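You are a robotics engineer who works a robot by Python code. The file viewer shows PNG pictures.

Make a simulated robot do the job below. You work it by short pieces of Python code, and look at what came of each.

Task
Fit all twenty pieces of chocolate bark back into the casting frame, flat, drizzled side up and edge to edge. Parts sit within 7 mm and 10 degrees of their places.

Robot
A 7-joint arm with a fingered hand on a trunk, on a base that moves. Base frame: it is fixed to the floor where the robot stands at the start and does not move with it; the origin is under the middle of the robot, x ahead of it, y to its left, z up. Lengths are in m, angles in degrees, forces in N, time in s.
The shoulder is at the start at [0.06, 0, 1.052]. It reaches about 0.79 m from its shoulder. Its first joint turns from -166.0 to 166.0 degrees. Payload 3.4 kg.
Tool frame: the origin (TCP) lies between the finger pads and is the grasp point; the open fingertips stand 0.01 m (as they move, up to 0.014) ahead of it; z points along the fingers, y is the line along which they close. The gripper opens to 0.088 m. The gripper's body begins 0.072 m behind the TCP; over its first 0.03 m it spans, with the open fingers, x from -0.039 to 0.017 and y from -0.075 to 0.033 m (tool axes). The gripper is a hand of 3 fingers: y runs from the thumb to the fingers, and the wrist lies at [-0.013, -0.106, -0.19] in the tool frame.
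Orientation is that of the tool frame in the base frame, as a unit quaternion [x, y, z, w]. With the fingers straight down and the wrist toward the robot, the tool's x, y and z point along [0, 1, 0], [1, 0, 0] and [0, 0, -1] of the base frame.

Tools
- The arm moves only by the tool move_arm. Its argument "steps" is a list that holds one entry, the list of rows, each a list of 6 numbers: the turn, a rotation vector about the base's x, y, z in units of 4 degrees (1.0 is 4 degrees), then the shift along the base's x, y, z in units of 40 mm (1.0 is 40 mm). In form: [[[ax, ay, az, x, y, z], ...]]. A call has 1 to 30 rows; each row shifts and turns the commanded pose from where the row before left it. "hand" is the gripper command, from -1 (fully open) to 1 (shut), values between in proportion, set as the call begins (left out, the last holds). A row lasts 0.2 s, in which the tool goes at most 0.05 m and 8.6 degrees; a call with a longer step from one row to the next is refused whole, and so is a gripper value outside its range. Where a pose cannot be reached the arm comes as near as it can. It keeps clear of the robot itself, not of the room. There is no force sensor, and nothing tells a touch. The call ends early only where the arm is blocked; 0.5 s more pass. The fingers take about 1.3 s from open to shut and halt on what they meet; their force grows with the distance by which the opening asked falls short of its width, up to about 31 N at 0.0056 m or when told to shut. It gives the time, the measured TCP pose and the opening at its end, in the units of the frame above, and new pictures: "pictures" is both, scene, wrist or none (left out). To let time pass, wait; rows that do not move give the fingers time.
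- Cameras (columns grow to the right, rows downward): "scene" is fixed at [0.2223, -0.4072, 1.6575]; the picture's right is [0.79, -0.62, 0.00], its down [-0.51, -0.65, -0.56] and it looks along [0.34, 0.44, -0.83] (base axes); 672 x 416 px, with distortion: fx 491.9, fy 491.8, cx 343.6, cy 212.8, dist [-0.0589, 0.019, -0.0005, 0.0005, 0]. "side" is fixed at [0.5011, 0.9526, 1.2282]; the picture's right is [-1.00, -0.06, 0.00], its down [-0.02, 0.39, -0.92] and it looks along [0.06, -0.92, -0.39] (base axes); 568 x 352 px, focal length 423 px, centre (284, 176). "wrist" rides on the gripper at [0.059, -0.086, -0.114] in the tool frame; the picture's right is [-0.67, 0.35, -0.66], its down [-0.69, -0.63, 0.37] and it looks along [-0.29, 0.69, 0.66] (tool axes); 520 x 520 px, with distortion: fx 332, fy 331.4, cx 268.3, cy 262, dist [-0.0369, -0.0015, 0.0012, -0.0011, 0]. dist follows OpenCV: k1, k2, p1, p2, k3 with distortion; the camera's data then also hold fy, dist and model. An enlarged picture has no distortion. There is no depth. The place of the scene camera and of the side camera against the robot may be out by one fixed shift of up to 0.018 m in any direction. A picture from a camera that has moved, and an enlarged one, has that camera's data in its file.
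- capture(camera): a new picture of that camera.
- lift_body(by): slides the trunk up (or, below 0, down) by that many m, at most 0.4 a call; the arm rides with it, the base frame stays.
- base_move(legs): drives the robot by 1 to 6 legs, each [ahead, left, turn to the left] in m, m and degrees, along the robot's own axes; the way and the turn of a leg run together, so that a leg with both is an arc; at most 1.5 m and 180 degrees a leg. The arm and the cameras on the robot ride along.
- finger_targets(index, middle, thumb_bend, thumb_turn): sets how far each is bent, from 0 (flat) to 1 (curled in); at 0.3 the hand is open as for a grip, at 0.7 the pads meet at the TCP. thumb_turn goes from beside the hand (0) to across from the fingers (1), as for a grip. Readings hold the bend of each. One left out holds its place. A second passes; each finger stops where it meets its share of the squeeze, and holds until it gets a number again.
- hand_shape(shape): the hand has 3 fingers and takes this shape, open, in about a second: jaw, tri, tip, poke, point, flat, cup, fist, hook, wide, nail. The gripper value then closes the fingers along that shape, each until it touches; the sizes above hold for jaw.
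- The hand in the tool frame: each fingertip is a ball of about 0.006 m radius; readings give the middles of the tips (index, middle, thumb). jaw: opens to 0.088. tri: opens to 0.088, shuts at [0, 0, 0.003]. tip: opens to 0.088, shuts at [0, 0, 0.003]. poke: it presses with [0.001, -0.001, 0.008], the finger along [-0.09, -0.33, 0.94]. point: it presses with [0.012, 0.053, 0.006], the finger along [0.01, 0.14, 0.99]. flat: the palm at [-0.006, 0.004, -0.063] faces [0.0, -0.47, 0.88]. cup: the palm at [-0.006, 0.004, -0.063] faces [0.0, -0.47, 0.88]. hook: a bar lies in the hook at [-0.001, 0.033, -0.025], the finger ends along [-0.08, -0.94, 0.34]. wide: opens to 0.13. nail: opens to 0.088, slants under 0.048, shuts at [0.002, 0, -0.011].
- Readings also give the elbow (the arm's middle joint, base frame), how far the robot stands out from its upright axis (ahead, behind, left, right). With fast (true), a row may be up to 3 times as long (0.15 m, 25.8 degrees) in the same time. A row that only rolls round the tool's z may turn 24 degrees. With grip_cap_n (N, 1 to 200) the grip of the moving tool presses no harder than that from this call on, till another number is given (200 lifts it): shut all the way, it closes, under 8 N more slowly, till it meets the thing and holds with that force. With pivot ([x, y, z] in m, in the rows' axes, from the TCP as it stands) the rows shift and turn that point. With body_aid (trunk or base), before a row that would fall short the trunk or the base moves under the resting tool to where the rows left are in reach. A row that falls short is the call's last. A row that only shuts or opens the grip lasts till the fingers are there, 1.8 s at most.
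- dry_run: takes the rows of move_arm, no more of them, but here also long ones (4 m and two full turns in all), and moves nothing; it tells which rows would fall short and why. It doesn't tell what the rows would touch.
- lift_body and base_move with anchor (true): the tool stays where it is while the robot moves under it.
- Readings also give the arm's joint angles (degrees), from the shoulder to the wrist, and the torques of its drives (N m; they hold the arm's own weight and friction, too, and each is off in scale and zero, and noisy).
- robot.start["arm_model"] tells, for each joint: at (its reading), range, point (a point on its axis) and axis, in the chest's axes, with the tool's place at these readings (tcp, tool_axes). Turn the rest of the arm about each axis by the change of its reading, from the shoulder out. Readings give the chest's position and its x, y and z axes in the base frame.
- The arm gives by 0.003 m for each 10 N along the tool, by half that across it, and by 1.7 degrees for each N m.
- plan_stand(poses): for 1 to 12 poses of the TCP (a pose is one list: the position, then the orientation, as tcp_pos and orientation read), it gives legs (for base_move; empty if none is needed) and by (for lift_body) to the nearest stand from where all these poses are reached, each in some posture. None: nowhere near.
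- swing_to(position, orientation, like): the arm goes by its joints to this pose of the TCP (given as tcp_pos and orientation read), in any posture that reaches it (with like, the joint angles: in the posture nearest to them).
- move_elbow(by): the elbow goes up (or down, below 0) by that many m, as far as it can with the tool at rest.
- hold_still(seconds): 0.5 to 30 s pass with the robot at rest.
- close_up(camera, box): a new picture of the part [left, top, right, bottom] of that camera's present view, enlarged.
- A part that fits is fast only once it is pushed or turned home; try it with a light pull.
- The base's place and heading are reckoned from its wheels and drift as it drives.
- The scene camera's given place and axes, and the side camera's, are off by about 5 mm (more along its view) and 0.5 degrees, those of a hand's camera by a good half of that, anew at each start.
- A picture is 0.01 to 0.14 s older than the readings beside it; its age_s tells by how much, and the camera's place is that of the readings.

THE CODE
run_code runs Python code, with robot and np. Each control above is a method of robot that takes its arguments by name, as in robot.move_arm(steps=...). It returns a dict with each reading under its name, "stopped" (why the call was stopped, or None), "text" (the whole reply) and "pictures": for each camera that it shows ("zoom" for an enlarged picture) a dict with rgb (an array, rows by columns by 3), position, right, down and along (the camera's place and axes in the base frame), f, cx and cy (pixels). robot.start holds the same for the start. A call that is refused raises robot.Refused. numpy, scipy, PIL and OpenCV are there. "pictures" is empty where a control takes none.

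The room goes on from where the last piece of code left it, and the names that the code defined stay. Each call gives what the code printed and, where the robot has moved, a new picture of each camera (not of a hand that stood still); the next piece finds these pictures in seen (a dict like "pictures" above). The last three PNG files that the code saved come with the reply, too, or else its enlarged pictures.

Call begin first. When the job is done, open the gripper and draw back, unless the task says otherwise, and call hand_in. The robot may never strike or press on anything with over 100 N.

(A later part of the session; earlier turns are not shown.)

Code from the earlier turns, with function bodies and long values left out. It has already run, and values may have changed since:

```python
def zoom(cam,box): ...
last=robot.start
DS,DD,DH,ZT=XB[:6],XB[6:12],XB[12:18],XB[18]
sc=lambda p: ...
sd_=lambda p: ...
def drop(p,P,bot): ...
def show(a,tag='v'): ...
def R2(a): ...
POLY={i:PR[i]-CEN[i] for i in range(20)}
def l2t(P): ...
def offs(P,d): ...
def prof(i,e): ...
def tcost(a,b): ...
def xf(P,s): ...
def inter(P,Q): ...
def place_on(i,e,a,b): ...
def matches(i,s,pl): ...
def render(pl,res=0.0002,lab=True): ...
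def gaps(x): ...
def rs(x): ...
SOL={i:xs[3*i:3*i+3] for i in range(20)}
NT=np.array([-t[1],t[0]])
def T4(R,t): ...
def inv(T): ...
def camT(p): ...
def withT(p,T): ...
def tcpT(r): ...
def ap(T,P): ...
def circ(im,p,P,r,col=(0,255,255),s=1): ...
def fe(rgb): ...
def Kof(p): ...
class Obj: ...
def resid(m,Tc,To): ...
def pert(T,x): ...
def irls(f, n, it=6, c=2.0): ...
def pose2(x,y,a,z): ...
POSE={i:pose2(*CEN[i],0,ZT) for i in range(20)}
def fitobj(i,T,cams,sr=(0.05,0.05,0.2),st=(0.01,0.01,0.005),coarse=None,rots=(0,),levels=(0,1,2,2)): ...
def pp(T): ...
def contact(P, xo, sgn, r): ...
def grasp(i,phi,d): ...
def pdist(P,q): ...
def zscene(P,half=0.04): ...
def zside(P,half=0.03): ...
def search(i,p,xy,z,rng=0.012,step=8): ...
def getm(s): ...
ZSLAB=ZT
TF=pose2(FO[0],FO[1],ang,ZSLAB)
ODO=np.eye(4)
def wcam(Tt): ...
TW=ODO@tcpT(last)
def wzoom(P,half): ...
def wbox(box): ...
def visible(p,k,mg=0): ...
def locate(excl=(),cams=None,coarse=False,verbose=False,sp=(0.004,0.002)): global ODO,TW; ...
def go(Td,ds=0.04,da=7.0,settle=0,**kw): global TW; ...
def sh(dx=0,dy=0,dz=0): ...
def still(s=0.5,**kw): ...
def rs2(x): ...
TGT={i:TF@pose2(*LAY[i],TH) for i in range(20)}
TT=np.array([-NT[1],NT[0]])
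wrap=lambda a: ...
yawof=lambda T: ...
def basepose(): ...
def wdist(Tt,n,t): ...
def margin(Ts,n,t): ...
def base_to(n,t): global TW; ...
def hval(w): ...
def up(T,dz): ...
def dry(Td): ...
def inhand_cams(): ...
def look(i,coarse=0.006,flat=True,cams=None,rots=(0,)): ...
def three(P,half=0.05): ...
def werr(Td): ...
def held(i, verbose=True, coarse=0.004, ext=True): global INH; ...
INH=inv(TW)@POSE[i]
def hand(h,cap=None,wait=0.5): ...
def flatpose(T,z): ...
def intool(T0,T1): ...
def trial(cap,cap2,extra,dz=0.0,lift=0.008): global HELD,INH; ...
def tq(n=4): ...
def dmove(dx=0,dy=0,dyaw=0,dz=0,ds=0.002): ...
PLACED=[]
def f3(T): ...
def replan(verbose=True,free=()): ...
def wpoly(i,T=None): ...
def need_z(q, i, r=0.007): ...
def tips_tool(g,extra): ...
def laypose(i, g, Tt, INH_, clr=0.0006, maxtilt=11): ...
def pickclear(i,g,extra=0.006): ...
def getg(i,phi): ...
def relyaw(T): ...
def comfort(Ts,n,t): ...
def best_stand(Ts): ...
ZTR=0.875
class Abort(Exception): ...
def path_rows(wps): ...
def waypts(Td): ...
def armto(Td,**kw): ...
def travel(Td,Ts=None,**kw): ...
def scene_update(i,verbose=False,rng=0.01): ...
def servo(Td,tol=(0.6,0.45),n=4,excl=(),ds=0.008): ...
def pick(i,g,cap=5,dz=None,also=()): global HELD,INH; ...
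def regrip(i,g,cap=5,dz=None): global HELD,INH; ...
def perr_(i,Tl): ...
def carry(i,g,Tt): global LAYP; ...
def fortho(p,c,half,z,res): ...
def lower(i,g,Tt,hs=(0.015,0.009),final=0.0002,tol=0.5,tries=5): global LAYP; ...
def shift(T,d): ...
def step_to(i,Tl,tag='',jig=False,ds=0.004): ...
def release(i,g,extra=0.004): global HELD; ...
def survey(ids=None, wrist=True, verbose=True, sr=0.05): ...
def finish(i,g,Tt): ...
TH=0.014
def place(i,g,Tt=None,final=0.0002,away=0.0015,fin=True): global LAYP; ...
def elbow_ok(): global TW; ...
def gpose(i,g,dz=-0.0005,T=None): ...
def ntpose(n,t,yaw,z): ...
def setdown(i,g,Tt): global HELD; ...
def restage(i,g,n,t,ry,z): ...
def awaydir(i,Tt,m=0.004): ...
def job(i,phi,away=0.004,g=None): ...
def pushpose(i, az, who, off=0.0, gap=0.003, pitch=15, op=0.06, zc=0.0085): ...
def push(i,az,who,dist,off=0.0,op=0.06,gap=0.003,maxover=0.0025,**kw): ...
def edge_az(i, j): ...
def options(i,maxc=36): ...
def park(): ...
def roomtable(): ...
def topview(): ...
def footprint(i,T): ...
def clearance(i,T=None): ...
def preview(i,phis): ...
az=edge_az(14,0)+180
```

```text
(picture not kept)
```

```python
job(11,40)
show(three(POSE[11][:3,3],0.09))
```

```text
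base [ 0.015 -0.186 16.115] (array([ 0.14,  1.28, -0.13]), np.float64(0.032), 21)
locate: nothing seen
locate: nothing seen
pick 11: seen off 2.5, servo [ 0.24 -0.32  0.18] x1, opening 0.038 (w 0.0434), grip shift tool x 0.10 y -0.91 yaw 0.03
locate: nothing seen
  lifted 11.0 tilt [-0.1  0.9] n [41, 8, 39]/48 tips below top [2.4 1.7 2.7]
held: slip xyz [-0.5  0.3  0.3] yaw -0.22 tilt [-0.81  0.63] [40, 41, 40] / 48 sd [0.03 0.01 0.01] med 0.041 | loc (array([ 0., -0., -0.]), array([0.02, 0.02, 0.02]))
lay tilt 12.5 lift 0.0 [-40.9, 70.6, -61.7, 76.8, 16.1, 33.5, 64.8]
 high: err [0.  0.5 0.3] yaw -0.1 dz 0.2..0.4 n [40, 40, 40] {1: 5.0, 14: 3.1, 15: 2.2}
 over: err [ 0.2 -0.7  0.5] yaw -0.1 dz 0.5..0.6 n [40, 39, 39] {1: 3.9, 14: 2.7, 15: 1.9}
 down: err [ 0.3 -0.3  0. ] yaw -0.0 dz -0.0..0.1 {1: 4.1, 14: 2.9, 15: 1.8}
 in: err [-0.6  0.4 -0.4] yaw -0.1 dz -0.4..-0.3 n [40, 38, 39] {1: 2.3, 14: 0.7, 15: 2.7}
 in: err [ 0.2 -0.4  0.7] yaw -0.0 dz 0.7..0.8 n [40, 38, 39] {1: 1.3, 14: 1.0, 15: 1.8}
  piece 11: moved 1.4 top z -0.0..-0.0 off place [-0.8 -0.5] 0.1 n [48, 48, 43] {1: 1.7, 14: 0.8, 15: 2.8}
clearance ahead 16:1.0 17:0.7 13:1.2
at 973 s; pictures: scene, wrist, side, v0044.png
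```

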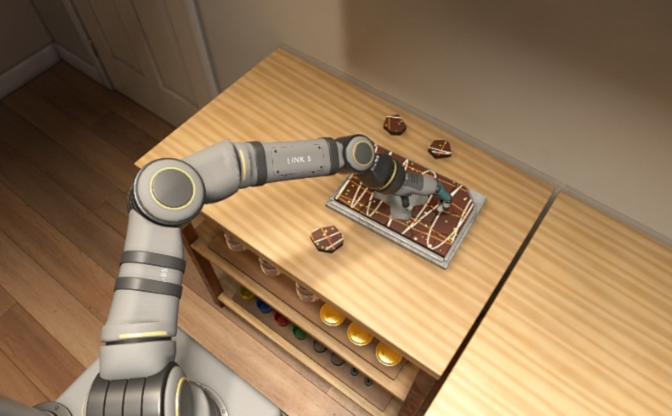

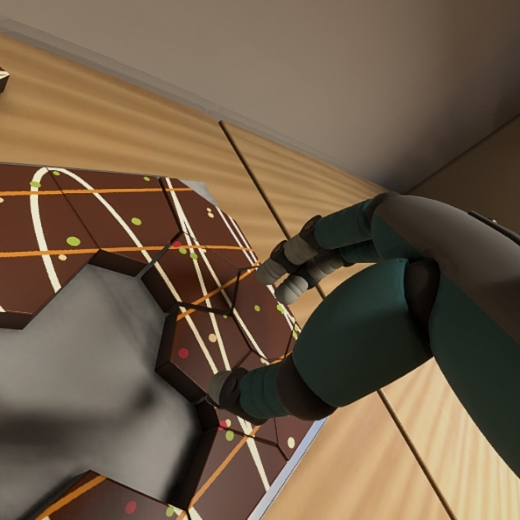

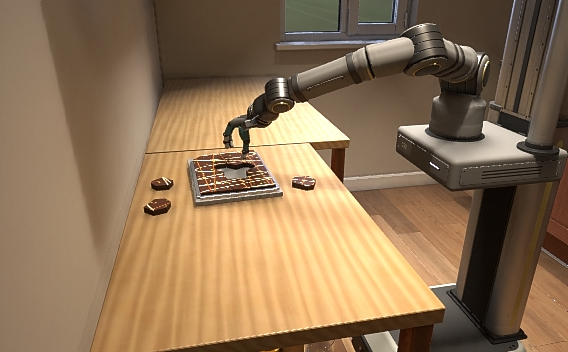

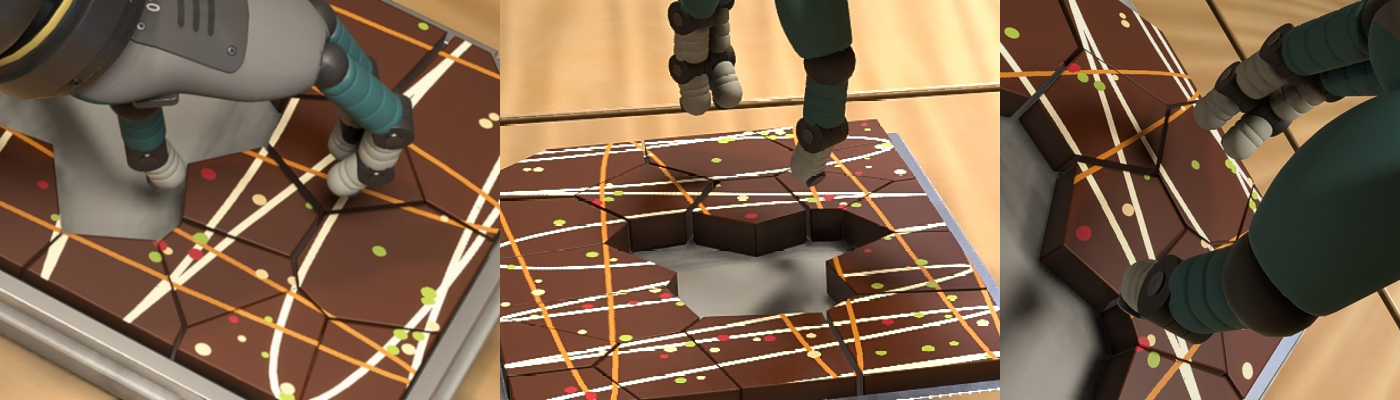

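```python
push(11,edge_az(11,17),'thumb',0.0016)
roomtable(); preview(16,[56,-126,-104,-78,-50])
VERB=False
restage(16,getg(16,-8),0.62,0.02,50,ZT)
VERB=True
show(np.zeros((8,8,3)))
```

```text
push 11: finger room 1.5 contact angles [0] yaw -63
  advance 3.8 piece 1.4 yaw 0.3 {1: 0.4, 14: 1.3, 15: 1.8}
  piece 11: moved 0.0 top z -0.1..0.0 off place [-0.2 -1.7] 0.4 n [48, 48, 41] {1: 0.4, 14: 1.2, 15: 1.8}
clearance ahead 16:0.9 17:1.2 13:1.4
16 2:0.9/1.1 10:2.6/2.4 11:2.0/2.0 13:1.7/1.5 15:1.1/1.1 17:1.4/1.4
17 6:1.2/1.2 11:1.5/1.5 12:1.3/1.4 13:2.2/2.0 14:1.7/2.0 16:1.4/1.4
13 4:2.4/2.3 5:1.8/1.4 8:1.4/1.5 10:1.7/1.4 12:1.9/1.7 17:2.2/2.0 16:1.7/1.5
walls 0:0.8/2.2 1:0.4/0.4 2:0.8/0.9 3:1.1/1.0 3:0.7/0.4 3:1.0/0.9 4:1.2/1.0 5:1.0/1.7 6:0.8/1.0 7:1.5/1.5 7:0.7/0.8 8:1.1/0.9 8:1.3/0.8 9:1.3/1.2 10:1.1/1.0 12:0.4/0.6 18:1.1/0.7 19:1.3/1.4 19:0.4/1.0
16 56 c9 tilt -11.0 lift 0.0 pick 40 (-0.4) place 106 (0.4) {10: 1.7, 2: 1.4, 15: 2.1, 11: 2.3} away [-1.8  0.8] {10: 2.2, 2: 3.4, 15: 3.6, 11: 2.4}
16 -126 c18 tilt 11.5 lift 0.0 pick -142 (-3.3) place -76 (1.0) {10: 1.5, 2: 1.5, 15: 2.2, 11: 2.4} away [-1.9  0.6] {10: 2.2, 2: 3.4, 15: 3.6, 11: 2.2}
16 -104 c18 tilt 11.0 lift 0.0 pick -120 (-2.7) place -54 (0.7) {10: 2.4, 2: 1.7, 15: 1.9, 11: 2.1} away [-0.6  0.8] {10: 2.2, 2: 2.5, 15: 2.9, 11: 2.6}
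16 -78 c26 tilt 11.0 lift 0.0 pick -94 (-1.7) place -28 (1.0) {10: 2.7, 2: 2.0, 15: 1.5, 11: 1.5} away [-0.3  1. ] {10: 2.2, 2: 2.5, 15: 2.5, 11: 2.3}
16 -50 c27 tilt 12.0 lift 0.0 pick -66 (-0.7) place 0 (1.0) {10: 3.1, 2: 2.0, 15: 1.2, 11: 0.2} away [-1.5  2.6] {10: 2.0, 2: 3.9, 15: 4.2, 11: 2.0}
elbow [0.3215, -0.0411, 1.1673] [-19.8, 55.0, -22.5, 72.0, -44.9, 46.2, 101.7]
base [ 0.136 -0.052 15.622] (array([-2.37, -1.87,  1.62]), np.float64(0.033), 15)
locate: nothing seen
locate: nothing seen
pick 16: seen off 0.8, servo [-0.04  0.11 -0.37] x3, opening 0.0401 (w 0.0448), grip shift tool x 0.39 y -1.50 yaw -0.45
  lifted 11.7 tilt [-0.3 -2.2] n [42, 46, 51]/59 tips below top [3.5 3.7 3.4]
locate: nothing seen
locate: nothing seen
locate: nothing seen
locate: nothing seen
locate: nothing seen
set down, shift tool x 0.28 y -0.32 yaw -0.02 [40]
at 1013 s; pictures: scene, wrist, side, v0045.png
```

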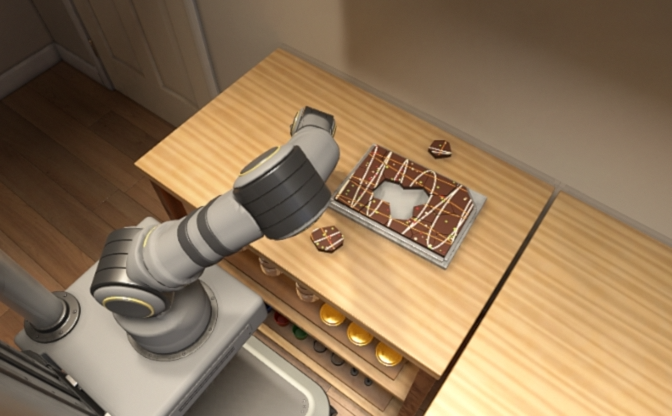

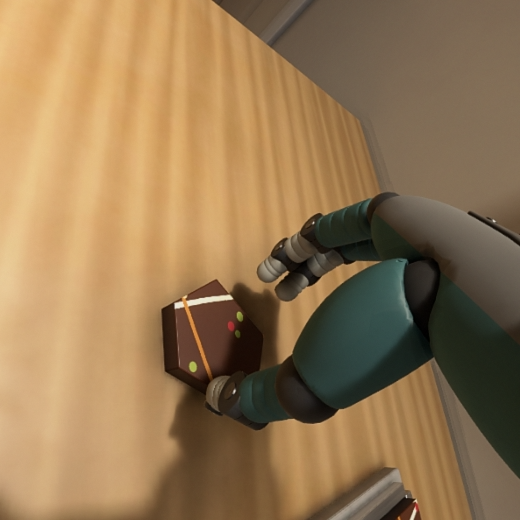

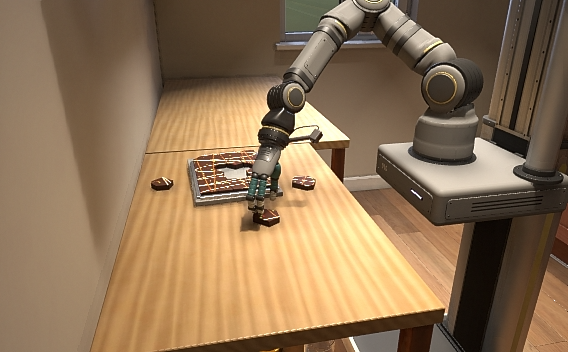

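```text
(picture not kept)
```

```python
job(16,-104)
show(three(POSE[16][:3,3],0.09))
```

```text
pick 16: seen off 2.2, servo [-0.24  0.11  0.08] x1, opening 0.0506 (w 0.0537), grip shift tool x -0.64 y 0.09 yaw 1.01
  lifted 11.9 tilt [0.2 0.7] n [40, 57, 52]/59 tips below top [4.9 2.9 2.3]
held: slip xyz [ 0.   0.2 -0.1] yaw 0.03 tilt [-0.95  0.23] [36, 58, 43] / 59 sd [0.01 0.02 0.01] med 0.039 | loc (array([-0.,  0.,  0.]), array([0.02, 0.02, 0.04]))
lay tilt 11.0 lift 0.0 [-35.1, 51.4, -55.9, 106.6, 11.5, 7.6, 47.4]
 high: err [-0.4  0.2 -0.5] yaw -0.1 dz -0.7..-0.2 n [35, 58, 42] {10: 2.3, 2: 2.9, 15: 3.2, 11: 2.7}
 over: err [ 0.3 -0.4  0.2] yaw -0.2 dz 0.0..0.3 n [35, 58, 41] {10: 2.3, 2: 2.1, 15: 2.5, 11: 2.4}
 down: err [-0.7 -0.5 -0.4] yaw -0.2 dz -0.8..-0.0 {10: 3.0, 2: 3.0, 15: 2.8, 11: 1.9}
 in: err [ 0.1 -0.3  0.8] yaw 0.3 dz 0.7..0.8 n [35, 58, 43] {10: 2.5, 2: 1.6, 15: 1.6, 11: 1.8}
  piece 16: moved 1.1 top z -0.1..-0.0 off place [-0.2  0.4] 2.2 n [59, 59, 48] {10: 1.4, 2: 1.5, 15: 2.0, 11: 2.2}
clearance ahead 17:0.8 13:0.4
at 1040 s; pictures: scene, wrist, side, v0046.png
```

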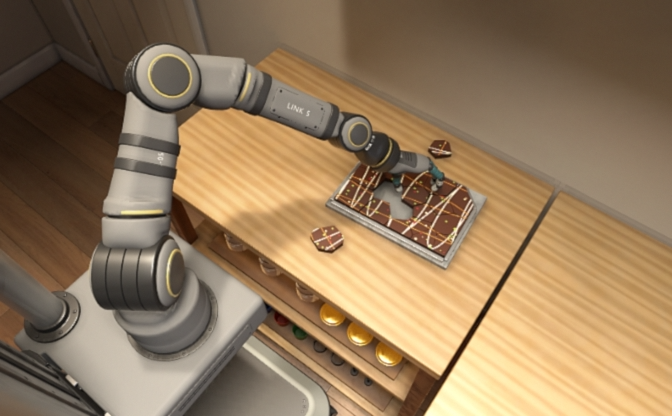

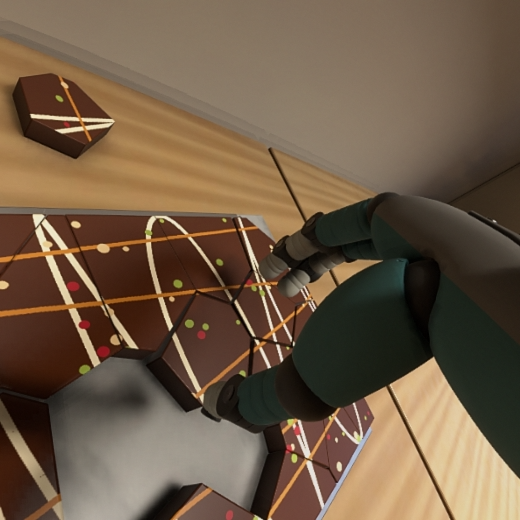

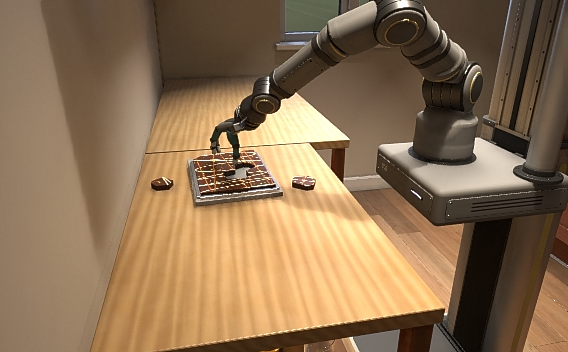

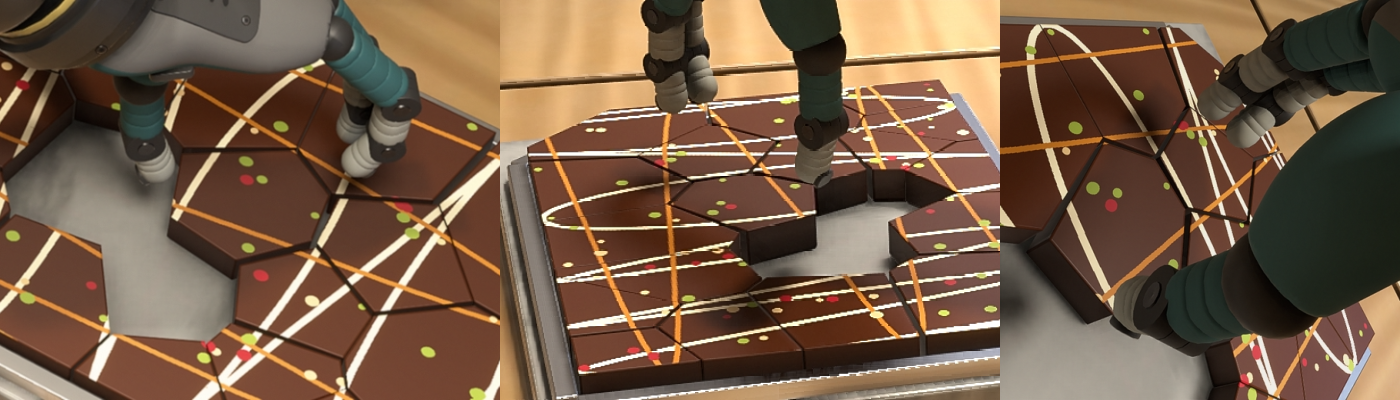

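```python
push(16,edge_az(16,13),'thumb',0.0021,off=0.001)
for who in ('fingers','thumb'):
    T_,c_,an_=pushpose(5,edge_az(5,13),who,0.0); print(who,c_,an_,relyaw(T_),best_stand([T_]))
push(5,edge_az(5,13),'fingers',0.0013)
roomtable()
preview(17,[-178,-12,142,16,-124,52,-148])
show(np.zeros((8,8,3)))
```

```text
push 16: finger room 1.5 contact angles [0] yaw -66
  advance 3.7 piece 0.7 yaw -0.3 {10: 1.5, 2: 1.0, 15: 1.4, 11: 2.1}
  advance 5.3 piece 1.7 yaw 0.0 {10: 1.9, 2: 0.3, 15: 0.3, 11: 1.3}
  advance 5.7 piece 2.4 yaw -1.7 {10: 3.0, 2: 0.2, 15: -0.3, 11: 1.0}
  piece 16: moved 0.0 top z -0.0..-0.0 off place [ 0.1 -2.1] 0.5 n [59, 41, 35] {10: 3.0, 2: 0.2, 15: -0.3, 11: 1.0}
clearance ahead 17:1.2 13:1.3
fingers 0.0014999999999999458 [0, 0] -96.83806299859492 (np.float64(0.1374828015777836), np.float64(-0.05229315019178196), 1)
thumb 0.0014999999999999458 [0] 83.16193700140514 (np.float64(0.1374828015777836), np.float64(-0.05229315019178196), np.float64(0.6220939767793349))
push 5: finger room 1.5 contact angles [0, 0] yaw -97
  advance 3.4 piece -0.0 yaw -0.0 {8: 1.7, 18: 1.1, 4: 1.0, 'wall': 1.0}
  advance 3.9 piece 0.1 yaw -0.1 {8: 1.7, 18: 1.0, 4: 1.0, 'wall': 0.9}
  advance 4.6 piece 0.3 yaw 0.3 {8: 2.0, 18: 0.8, 4: 1.0, 'wall': 0.6}
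  advance 5.0 piece 0.3 yaw 0.3 {8: 2.1, 18: 0.8, 4: 1.0, 'wall': 0.6}
  advance 5.8 piece 0.7 yaw 1.0 {8: 2.4, 18: 0.0, 4: 0.7, 'wall': 0.2}
  advance 5.9 piece 0.7 yaw 1.0 {8: 2.5, 18: -0.1, 4: 0.7, 'wall': 0.1}
  advance 6.0 piece 0.7 yaw 1.0 {8: 2.5, 18: -0.1, 4: 0.7, 'wall': 0.1}
  advance 6.1 piece 0.7 yaw 1.0 {8: 2.5, 18: -0.1, 4: 0.7, 'wall': 0.1}
  piece 5: moved 0.7 top z -0.1..-0.0 off place [1.4 0.1] 0.6 n [75, 93, 64] {8: 2.7, 18: -0.2, 4: 0.1, 'wall': 0.8}
  piece 18: moved 0.5 top z -0.1..-0.0 off place [0.8 0.9] -0.5 n [19, 52, 31] {5: 0.5, 7: 0.3, 9: 1.1, 4: 1.3, 'wall': 0.6}
clearance ahead 17:1.3 13:1.3
17 6:1.3/1.3 11:1.4/1.4 12:1.4/1.5 13:2.0/1.9 14:1.6/2.0 16:1.6/1.7
13 4:2.4/2.2 5:1.8/2.0 8:1.6/1.7 10:1.6/1.3 12:2.0/1.7 17:2.0/1.9 16:2.8/2.5
walls 0:0.8/2.2 1:0.4/0.4 2:0.8/0.9 3:1.1/1.0 3:0.7/0.4 3:1.0/0.9 4:1.2/1.0 5:0.8/2.2 6:0.8/1.0 7:1.5/1.6 7:0.7/0.9 8:1.1/0.9 8:1.3/0.8 9:1.3/1.1 10:1.1/1.0 12:0.4/0.6 18:0.9/0.6 19:1.3/1.4 19:0.4/1.0
17 -178 c18 tilt -11.5 lift 0.1 pick 166 (-4.0) place 68 (1.0) {6: 1.8, 12: 0.1, 14: 2.6, 11: 1.8, 16: 0.9} away [ 0.1 -1. ] {6: 1.1, 12: 0.8, 14: 1.6, 11: 1.0, 16: 0.9}
17 -12 c19 tilt 12.5 lift 0.0 pick -28 (0.2) place -126 (0.4) {6: 2.1, 12: 0.7, 14: 2.7, 11: 1.7, 16: 0.1} away [-0.6 -0.8] {6: 1.1, 12: 0.7, 14: 1.9, 11: 1.5, 16: 0.8}
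17 142 c23 tilt 0.0 lift 10.9 pick 126 (-3.3) place 28 (1.0) {6: 1.3, 12: 1.4, 14: 1.7, 11: 1.4, 16: 1.6} away [0. 0.] {6: 1.3, 12: 1.4, 14: 1.7, 11: 1.4, 16: 1.6}
17 16 c32 tilt 12.5 lift 0.1 pick 0 (0.3) place -98 (1.0) {6: 1.7, 12: -0.6, 14: 2.9, 11: 2.1, 16: 1.5} away [ 0.7 -0.7] {6: 1.6, 12: 0.4, 14: 2.1, 11: 1.1, 16: 1.0}
17 -124 c7 tilt 0.0 lift 10.9 pick -140 (-3.3) place 122 (-0.2) {6: 1.3, 12: 1.4, 14: 1.7, 11: 1.4, 16: 1.6} away [0. 0.] {6: 1.3, 12: 1.4, 14: 1.7, 11: 1.4, 16: 1.6}
17 52 c15 tilt 0.0 lift 10.9 pick 36 (-0.4) place -62 (1.0) {6: 1.3, 12: 1.4, 14: 1.7, 11: 1.4, 16: 1.6} away [0. 0.] {6: 1.3, 12: 1.4, 14: 1.7, 11: 1.4, 16: 1.6}
17 -148 c30 tilt 0.0 lift 10.9 pick -164 (-3.7) place 98 (0.5) {6: 1.3, 12: 1.4, 14: 1.7, 11: 1.4, 16: 1.6} away [0. 0.] {6: 1.3, 12: 1.4, 14: 1.7, 11: 1.4, 16: 1.6}
at 1069 s; pictures: scene, wrist, side, v0047.png
```

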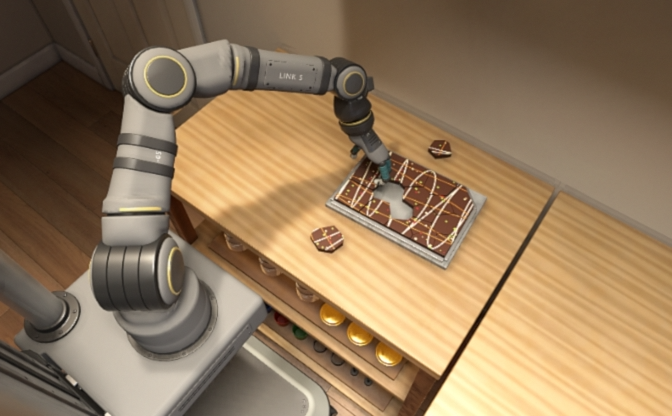

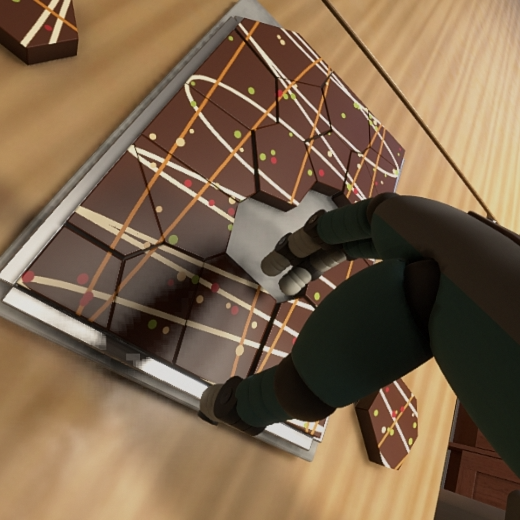

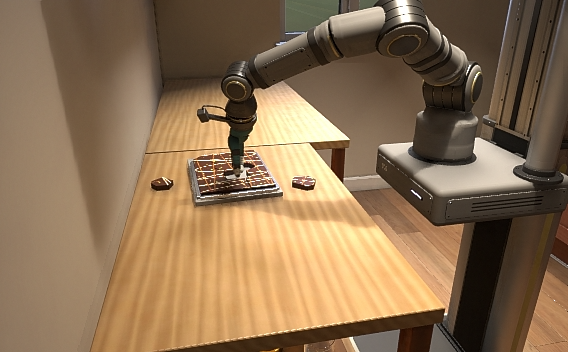

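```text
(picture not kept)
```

```python
i=17; g=getg(17,-12); replan(False); go(sh(dz=max(0.001,ZTR-TW[2,3]))); elbow_ok()
pick(i,g)
a,h,Tl=laypose(i,g,TGT[i],INH); d=awaydir(i,Tl,0.002); Tt=shift(TGT[i],d*0.8); print(d,clearance(i,Tt))
carry(i,g,Tt)
place(i,g,Tt,away=0.0004)
show(three(POSE[17][:3,3],0.09))
```

```text
base [ 0.132 -0.142 16.176] (array([-1.56, -0.18, -0.76]), np.float64(0.03), 22)
locate: nothing seen
locate: nothing seen
pick 17: seen off 0.4, servo [-0.3  -0.31  0.08] x1, opening 0.0429 (w 0.0472), grip shift tool x -0.18 y -1.68 yaw 0.72
locate: nothing seen
  lifted 11.2 tilt [-0.   1.3] n [36, 52, 51]/58 tips below top [2.7 3.7 2.2]
[-0.00058779 -0.00080902] {6: 0.5, 12: 1.4, 14: 1.0, 11: 1.2, 16: 2.1}
base [ 0.138  0.026 15.927] (array([ 0.59, -3.16, -0.03]), np.float64(0.037), 11)
held: slip xyz [-0.6  0.9  0.4] yaw -1.06 tilt [-0.11 -1.49] [17, 31, 36] / 58 sd [0.03 0.02 0.02] med 0.031 | loc (array([-0., -0., -0.]), array([0.02, 0.01, 0.02]))
lay tilt 11.5 lift 0.0 [-15.3, 78.3, -66.2, 60.2, 17.9, 77.5, 99.7]
 high: err [-1.   0.1 -0.1] yaw 0.1 dz -0.3..0.0 n [22, 36, 40] {6: 0.4, 12: 0.0, 14: 1.8, 11: 2.1, 16: 1.8}
 over: err [ 0.6 -0.2  0.4] yaw 0.1 dz -0.1..1.1 n [20, 33, 37] {6: 1.1, 12: 1.4, 14: 1.3, 11: 0.8, 16: 0.5}
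 over: err [-0.1 -0.1  0.2] yaw -0.3 dz 0.1..0.3 n [22, 33, 41] {6: 0.9, 12: 0.9, 14: 1.5, 11: 1.2, 16: 0.8}
 down: err [-0.3  0.4 -0.7] yaw -0.4 dz -0.8..-0.6 {6: 1.2, 12: 0.4, 14: 2.0, 11: 1.7, 16: 1.0}
 in: err [ 0.  -0.8 -0.2] yaw 0.2 dz -0.4..-0.1 n [21, 32, 35] {6: 0.6, 12: 1.1, 14: 1.1, 11: 0.9, 16: 1.0}
 in: err [ 0.1  0.2 -0.1] yaw 0.2 dz -0.2..-0.0 n [22, 33, 40] {6: 1.3, 12: 0.6, 14: 2.1, 11: 1.6, 16: 0.7}
  piece 17: moved 1.5 top z -0.0..-0.0 off place [ 0.  -0.5] 0.5 n [43, 57, 38] {6: 1.8, 12: 1.0, 14: 2.4, 11: 1.9, 16: 1.4}
clearance ahead 13:1.2
at 1105 s; pictures: scene, wrist, side, v0048.png
```

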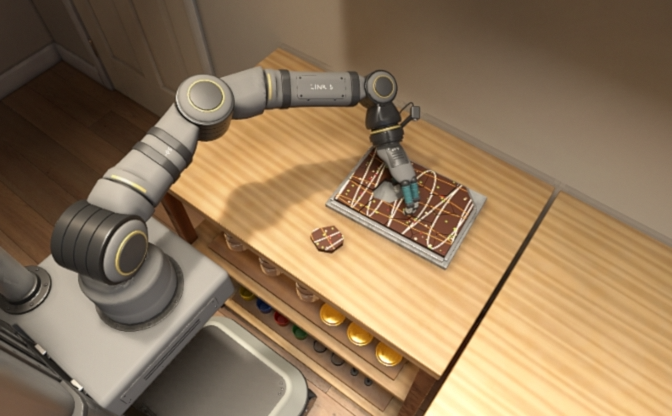

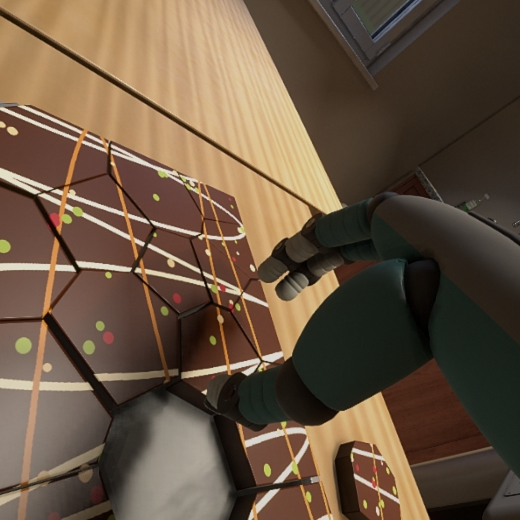

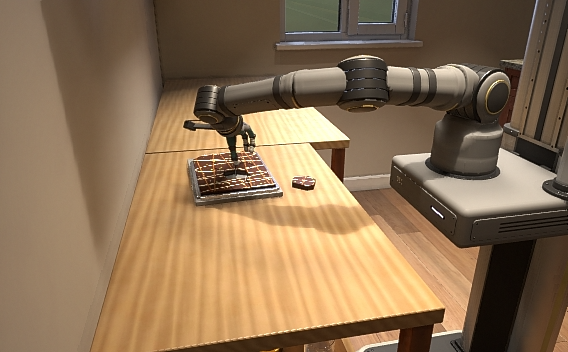

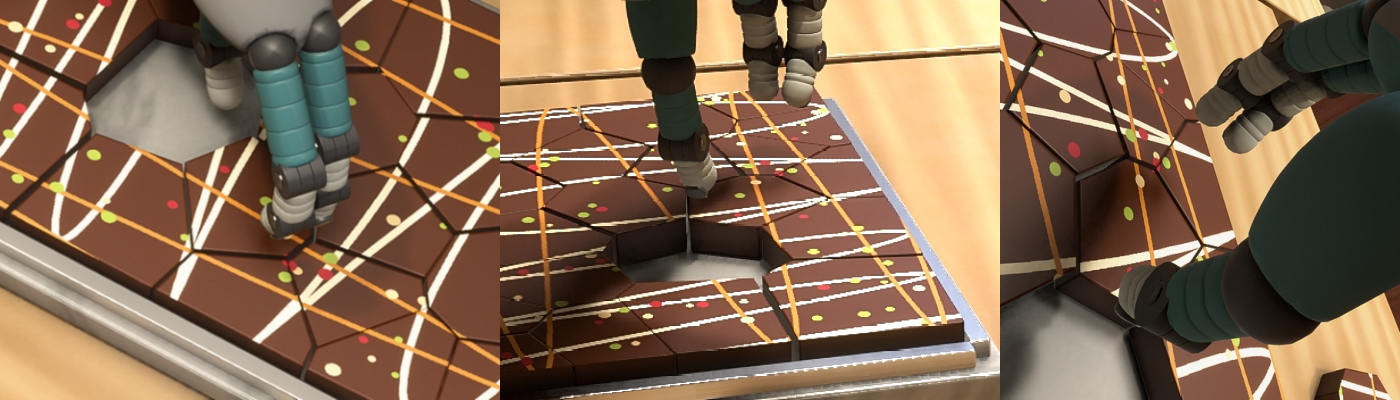

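```python
push(17,edge_az(17,13),'thumb',0.0015)
elbow_ok(); park(); survey([4,5,8,12,17,16,10],verbose=False); roomtable(); scene_update(13,True)
g=getg(13,-4); Tq=gpose(13,g,0.0003,TGT[13]); print(laypose(13,g,TGT[13],inv(Tq)@TGT[13])[:2],clearance(13,TGT[13]))
show(topview())
```

```text
push 17: finger room 1.5 contact angles [0] yaw -119
  advance 4.0 piece 1.3 yaw 0.2 {6: 0.7, 12: 1.5, 14: 1.2, 11: 1.1, 16: 1.8}
  piece 17: moved 0.0 top z -0.0..0.0 off place [-0.6 -1.7] 0.8 n [48, 54, 39] {6: 0.7, 12: 1.5, 14: 1.2, 11: 1.1, 16: 1.8}
clearance ahead 13:1.3
elbow [0.4155, 0.1206, 1.1633] [5.1, 57.1, -13.3, 68.4, -40.3, 75.8, 122.1]
13 4:2.5/2.4 5:1.9/2.2 8:1.7/1.7 10:1.6/1.3 12:1.9/1.6 17:2.6/2.2 16:2.7/2.4
walls 0:0.7/2.2 1:0.4/0.4 2:0.8/0.9 3:1.1/1.0 3:0.7/0.4 3:1.0/0.9 4:1.1/1.0 5:0.7/2.1 6:0.8/1.0 7:1.5/1.6 7:0.7/0.9 8:1.1/0.9 8:1.3/0.8 9:1.3/1.1 10:1.1/1.0 12:0.4/0.6 18:0.9/0.6 19:1.3/1.4 19:0.4/1.0
scene 13 True xyz [ 0.1 -0.  -0. ] yaw 0.03 tilt [0. 0.] [106] 106
(np.float64(0.0), np.float64(0.01028950531981554)) {8: 1.7, 5: 2.0, 4: 2.4, 10: 1.3, 12: 1.6, 16: 2.4, 17: 2.2}
at 1120 s; pictures: scene, wrist, side, v0049.png
```

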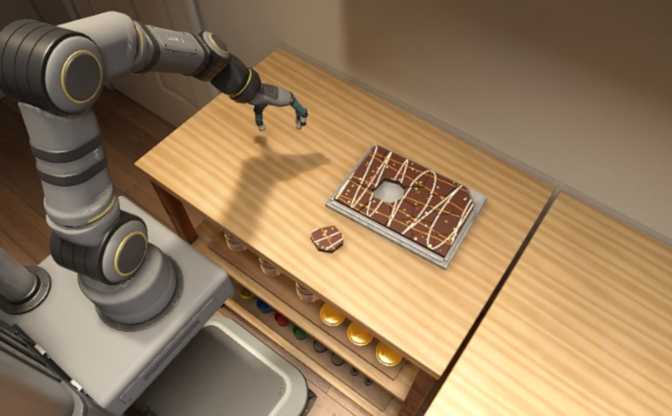

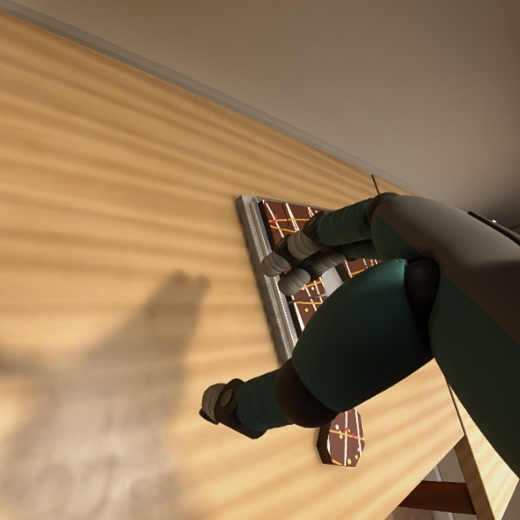

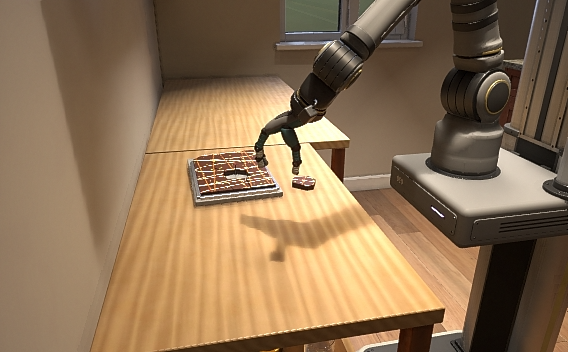

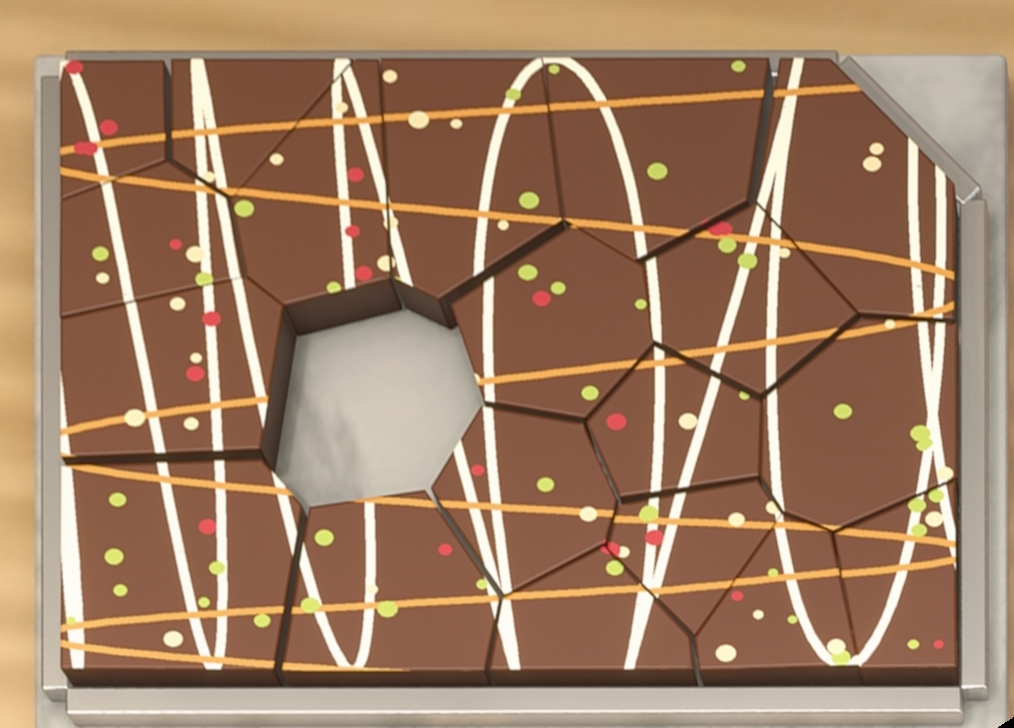

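```python
i=13; g=getg(13,-4); replan(False)
Tq=gpose(i,g,0.0003,TGT[i]); Gp=gpose(i,g,0.0003)
also=[Tq,up(Tq,0.05)] if best_stand([Gp,up(Gp,0.06),Tq,up(Tq,0.05)])[2]>0.3 else []
pick(i,g,dz=0.0003,also=also); carry(i,g,TGT[i])
place(i,g,away=0.0003,fin=False)
print('bottom above slab',((ap(POSE[i],np.c_[POLY[i],np.full(len(POLY[i]),-TH)])[:,2]-ZSLAB)*1000).round(1),clearance(i))
show(three(POSE[13][:3,3],0.07))
```

```text
locate: nothing seen
base [-0.017  0.132 15.735] None
pick 13: seen off 0.1, servo [-0.09  0.37  0.08] x3, opening 0.0512 (w 0.0549), grip shift tool x -0.13 y 0.58 yaw 0.47
  lifted 12.0 tilt [-0.6 -0.3] n [82, 80, 102]/106 tips below top [2.5 3.4 1.6]
locate: nothing seen
base [ 0.09   0.058 15.609] None
held: slip xyz [ 0.1  0.2 -0.2] yaw -0.01 tilt [0.04 0.04] [79, 12, 89] / 106 sd [0.01 0.01 0.01] med 0.048 | loc (array([ 0., -0.,  0.]), array([0.01, 0.01, 0.02]))
lay tilt 0.5 lift 9.5 [69.9, 65.9, 61.8, 76.5, -37.1, 37.5, -34.1]
 high: err [ 0.3 -0.3  0.3] yaw 0.2 dz 0.3..0.4 n [78, 9, 88] {8: 2.0, 5: 2.3, 4: 2.3, 10: 1.0, 12: 1.5, 16: 2.2, 17: 2.0}
 over: err [ 0.1 -0.6 -0.4] yaw 0.2 dz -0.4..-0.3 n [78, 8, 88] {8: 1.9, 5: 2.6, 4: 2.6, 10: 1.2, 12: 1.2, 16: 2.0, 17: 1.6}
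 down: err [-0.7 -0.6  0.2] yaw 0.2 dz 0.0..0.4 {8: 1.3, 5: 2.4, 4: 3.2, 10: 2.0, 12: 0.6, 16: 2.5, 17: 1.5}
 in: err [ 0.   0.3 -0.2] yaw 0.2 dz -0.3..-0.1 n [78, 7, 88] {8: 1.5, 5: 1.7, 4: 2.2, 10: 1.3, 12: 1.5, 16: 2.7, 17: 2.4}
bottom above slab [ 9.8  9.6  9.5  9.7 10.  10.1 10.1] {8: 1.5, 5: 1.7, 4: 2.2, 10: 1.3, 12: 1.5, 16: 2.7, 17: 2.4}
at 1151 s; pictures: scene, wrist, side, v0050.png
```

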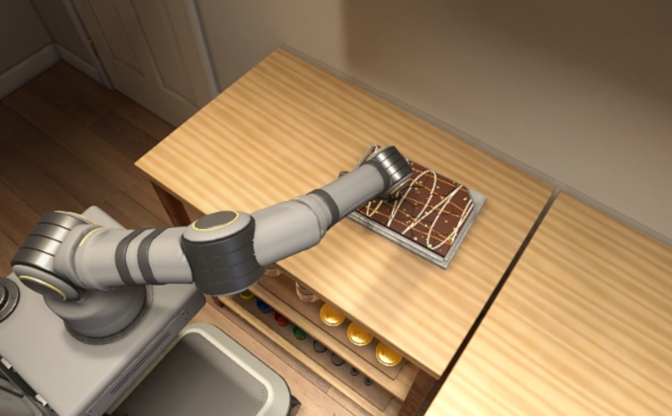

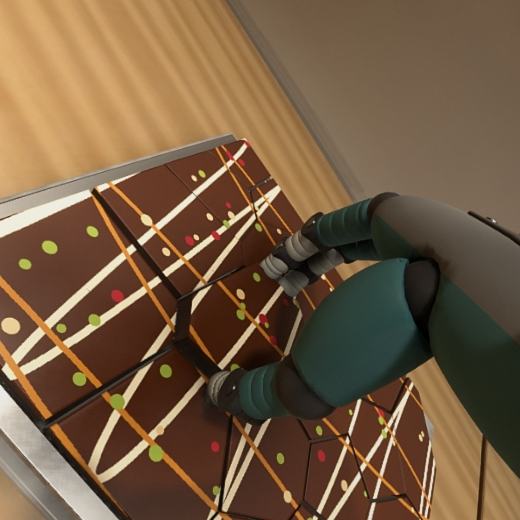

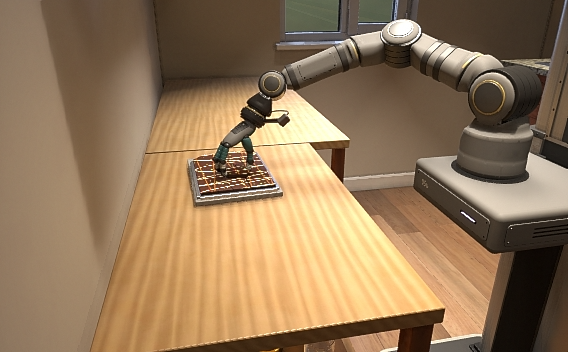

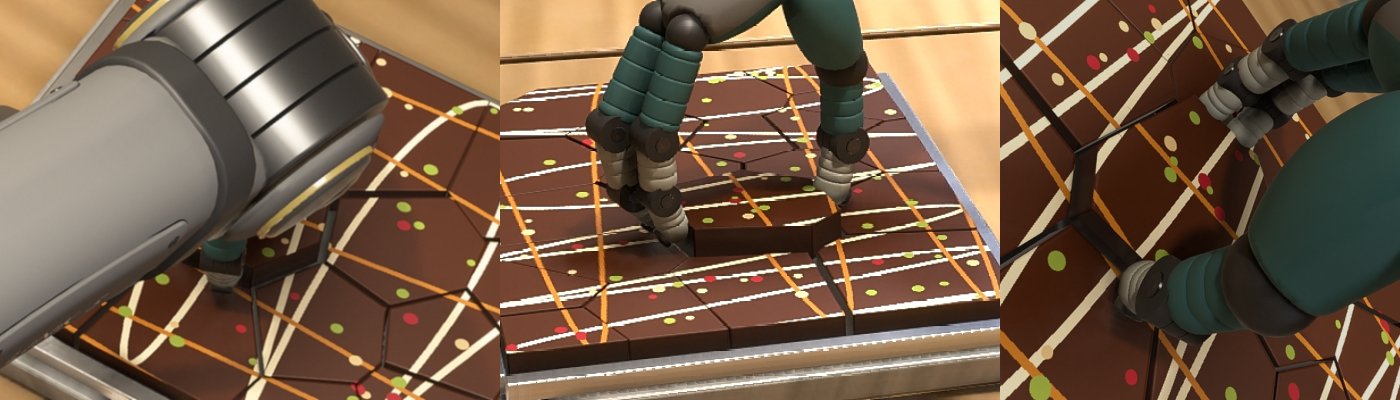

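```python
P0=release(i,g); POSE[i]=flatpose(TGT[i],ZSLAB+TH); locate(excl=[i]); PLACED.append(i)
survey([13])
go(sh(dz=0.05)); elbow_ok(); park()
ok=survey(sorted(PLACED),wrist=False); print(all(ok.values()),len(ok))
show(topview()); show(zside(ap(TF,[0,0,TH]),0.075)['rgb'])
```

```text
piece 13: moved 1.0 top z -0.1..0.0 off place [-0.4 -1.4] 0.8 n [51, 106, 88] {8: 2.2, 5: 2.9, 4: 2.7, 10: 1.0, 12: 1.0, 16: 1.8, 17: 1.4}
  piece 0: moved 0.1 top z -0.1..0.1 off place [ 0.  -1.3] 1.7 n [50, 31] {19: 0.8, 1: 1.1, 6: 1.2, 14: 0.5, 'wall': 0.8}
  piece 1: moved 0.0 top z -0.0..-0.0 off place [ 0.1 -1.3] 0.3 n [65, 65] {3: 1.1, 19: 1.1, 0: 1.1, 14: 1.1, 15: 2.1, 11: 0.4, 'wall': 0.4}
  piece 2: moved 0.0 top z -0.0..0.1 off place [1.1 1.2] 0.2 n [83, 83] {10: 0.6, 3: 2.8, 15: 2.0, 16: 0.3, 'wall': 0.8}
  piece 3: moved 0.0 top z -0.1..-0.0 off place [ 0.7 -0.7] -0.2 n [98, 96] {2: 2.8, 1: 1.1, 15: 0.4, 'wall': 0.5}
  piece 4: moved 0.0 top z -0.0..0.0 off place [0.9 0.5] -0.3 n [75, 75] {5: 0.2, 9: -0.1, 18: 1.4, 10: 0.4, 13: 2.6, 'wall': 1.0}
  piece 5: moved 0.0 top z -0.1..0.0 off place [1.5 0.1] 0.6 n [105, 105] {8: 2.7, 18: 0.5, 4: 0.2, 13: 2.9, 'wall': 0.7}
  piece 6: moved 0.0 top z -0.0..0.3 off place [-0.4 -1.5] 0.3 n [43, 13] {0: 1.2, 12: 1.2, 14: 0.2, 17: 0.7, 'wall': 0.8}
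  piece 7: moved 0.1 top z -0.1..0.1 off place [0.4 0.6] 0.1 n [32, 32] {9: 1.9, 18: 0.4, 'wall': 0.7}
  piece 8: moved 0.0 top z -0.1..-0.0 off place [-0.3  0.3] -0.2 n [156, 156] {5: 2.7, 12: 2.3, 13: 2.2, 'wall': 0.8}
  piece 9: moved 0.1 top z -0.1..-0.0 off place [ 0.6 -0.4] 0.2 n [39, 39] {7: 1.9, 18: 1.1, 4: -0.1, 'wall': 1.1}
  piece 10: moved 0.1 top z -0.0..-0.0 off place [0.8 0.7] 0.0 n [96, 96] {4: 0.5, 2: 0.5, 16: 3.0, 13: 1.0, 'wall': 1.0}
  piece 11: moved 0.0 top z -0.1..0.0 off place [-0.2 -1.8] 0.3 n [48, 48] {1: 0.4, 14: 1.2, 15: 1.7, 16: 1.0, 17: 1.0}
  piece 12: moved 0.0 top z -0.1..0.0 off place [-0.8 -1.1] 0.1 n [88, 75] {8: 2.3, 6: 1.2, 17: 1.5, 13: 1.0, 'wall': 0.4}
  piece 13: moved 0.0 top z -0.0..0.0 off place [-0.4 -1.4] 0.8 n [106, 106] {8: 2.2, 5: 2.9, 4: 2.6, 10: 1.0, 12: 1.0, 16: 1.8, 17: 1.4}
  piece 14: moved 0.0 top z -0.1..0.0 off place [-0.9 -1.6] 2.0 n [46, 43] {1: 1.1, 0: 0.5, 6: 0.2, 11: 1.3, 17: 1.2}
  piece 15: moved 0.0 top z -0.0..0.0 off place [ 1.1 -0.7] 0.5 n [70, 70] {2: 2.0, 3: 0.4, 1: 2.1, 11: 1.7, 16: -0.3}
  piece 16: moved 0.0 top z -0.0..0.0 off place [ 0.1 -2.1] 0.5 n [59, 59] {10: 3.0, 2: 0.3, 15: -0.3, 11: 1.0, 17: 1.8, 13: 1.8}
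  piece 17: moved 0.0 top z -0.0..0.0 off place [-0.6 -1.7] 0.7 n [58, 58] {6: 0.7, 12: 1.5, 14: 1.2, 11: 1.0, 16: 1.8, 13: 1.4}
  piece 18: moved 0.0 top z -0.1..-0.0 off place [0.8 0.8] -0.5 n [52, 52] {5: 0.4, 7: 0.4, 9: 1.1, 4: 1.4, 'wall': 0.7}
  piece 19: moved 0.0 top z -0.1..0.0 off place [-0.  -1.3] 0.6 n [55, 45] {1: 1.1, 0: 0.8, 'wall': 0.4}
True 20
at 1159 s; pictures: scene, wrist, side, v0051.png, v0052.png
```

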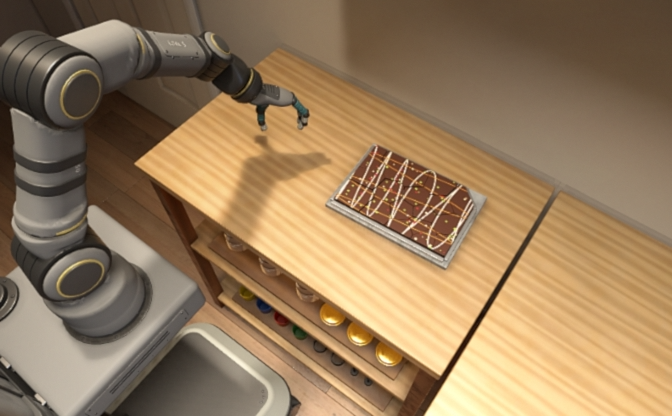

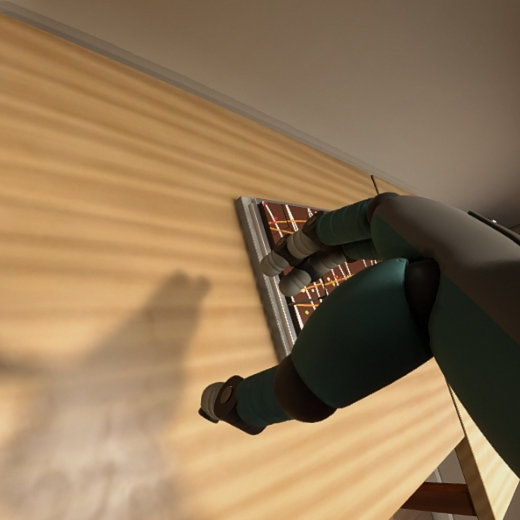

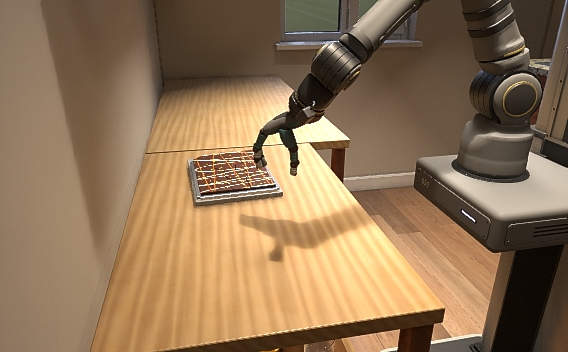

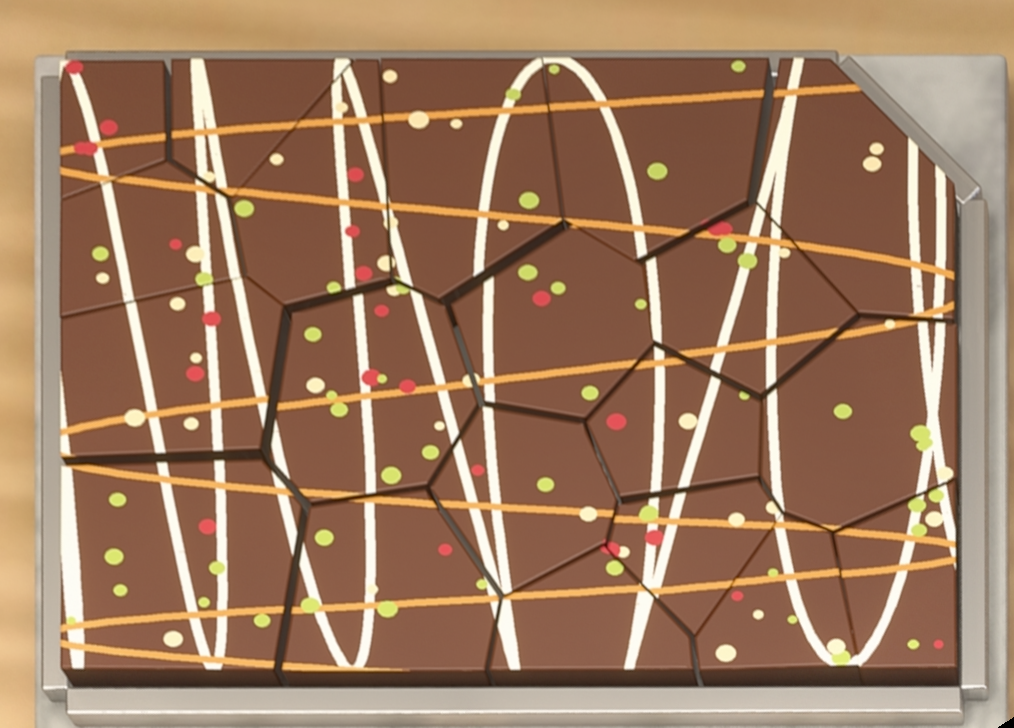

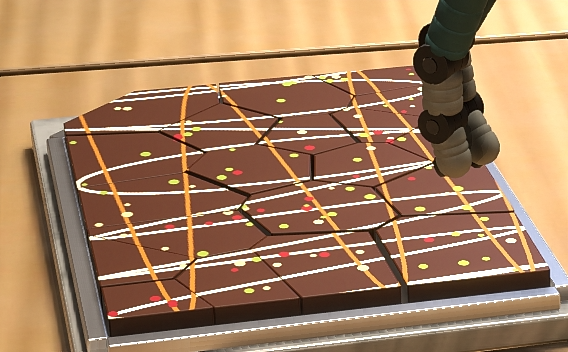

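```python
go(T4(TW[:3,:3],np.r_[0.56*NT+0.10*TT,1.02]),hand=-1.0); still(5)
ok=survey(sorted(PLACED),wrist=False,verbose=False)
E_=np.array([np.r_[np.linalg.norm((f3(POSE[j])-SOL[j])[:2])*1000,abs(wrap(np.degrees((f3(POSE[j])-SOL[j])[2])))] for j in range(20)])
print(len(ok),all(ok.values()),'worst mm, deg',E_.max(0).round(1),'opening',last['opening'],last['tcp_pos'])
show(zoom('scene',[130,40,560,400])['rgb'])
```

```text
20 True worst mm, deg [2. 2.] opening 0.0807 [0.5105, 0.2519, 1.0193]
at 1190 s; pictures: scene, wrist, side, v0053.png
```

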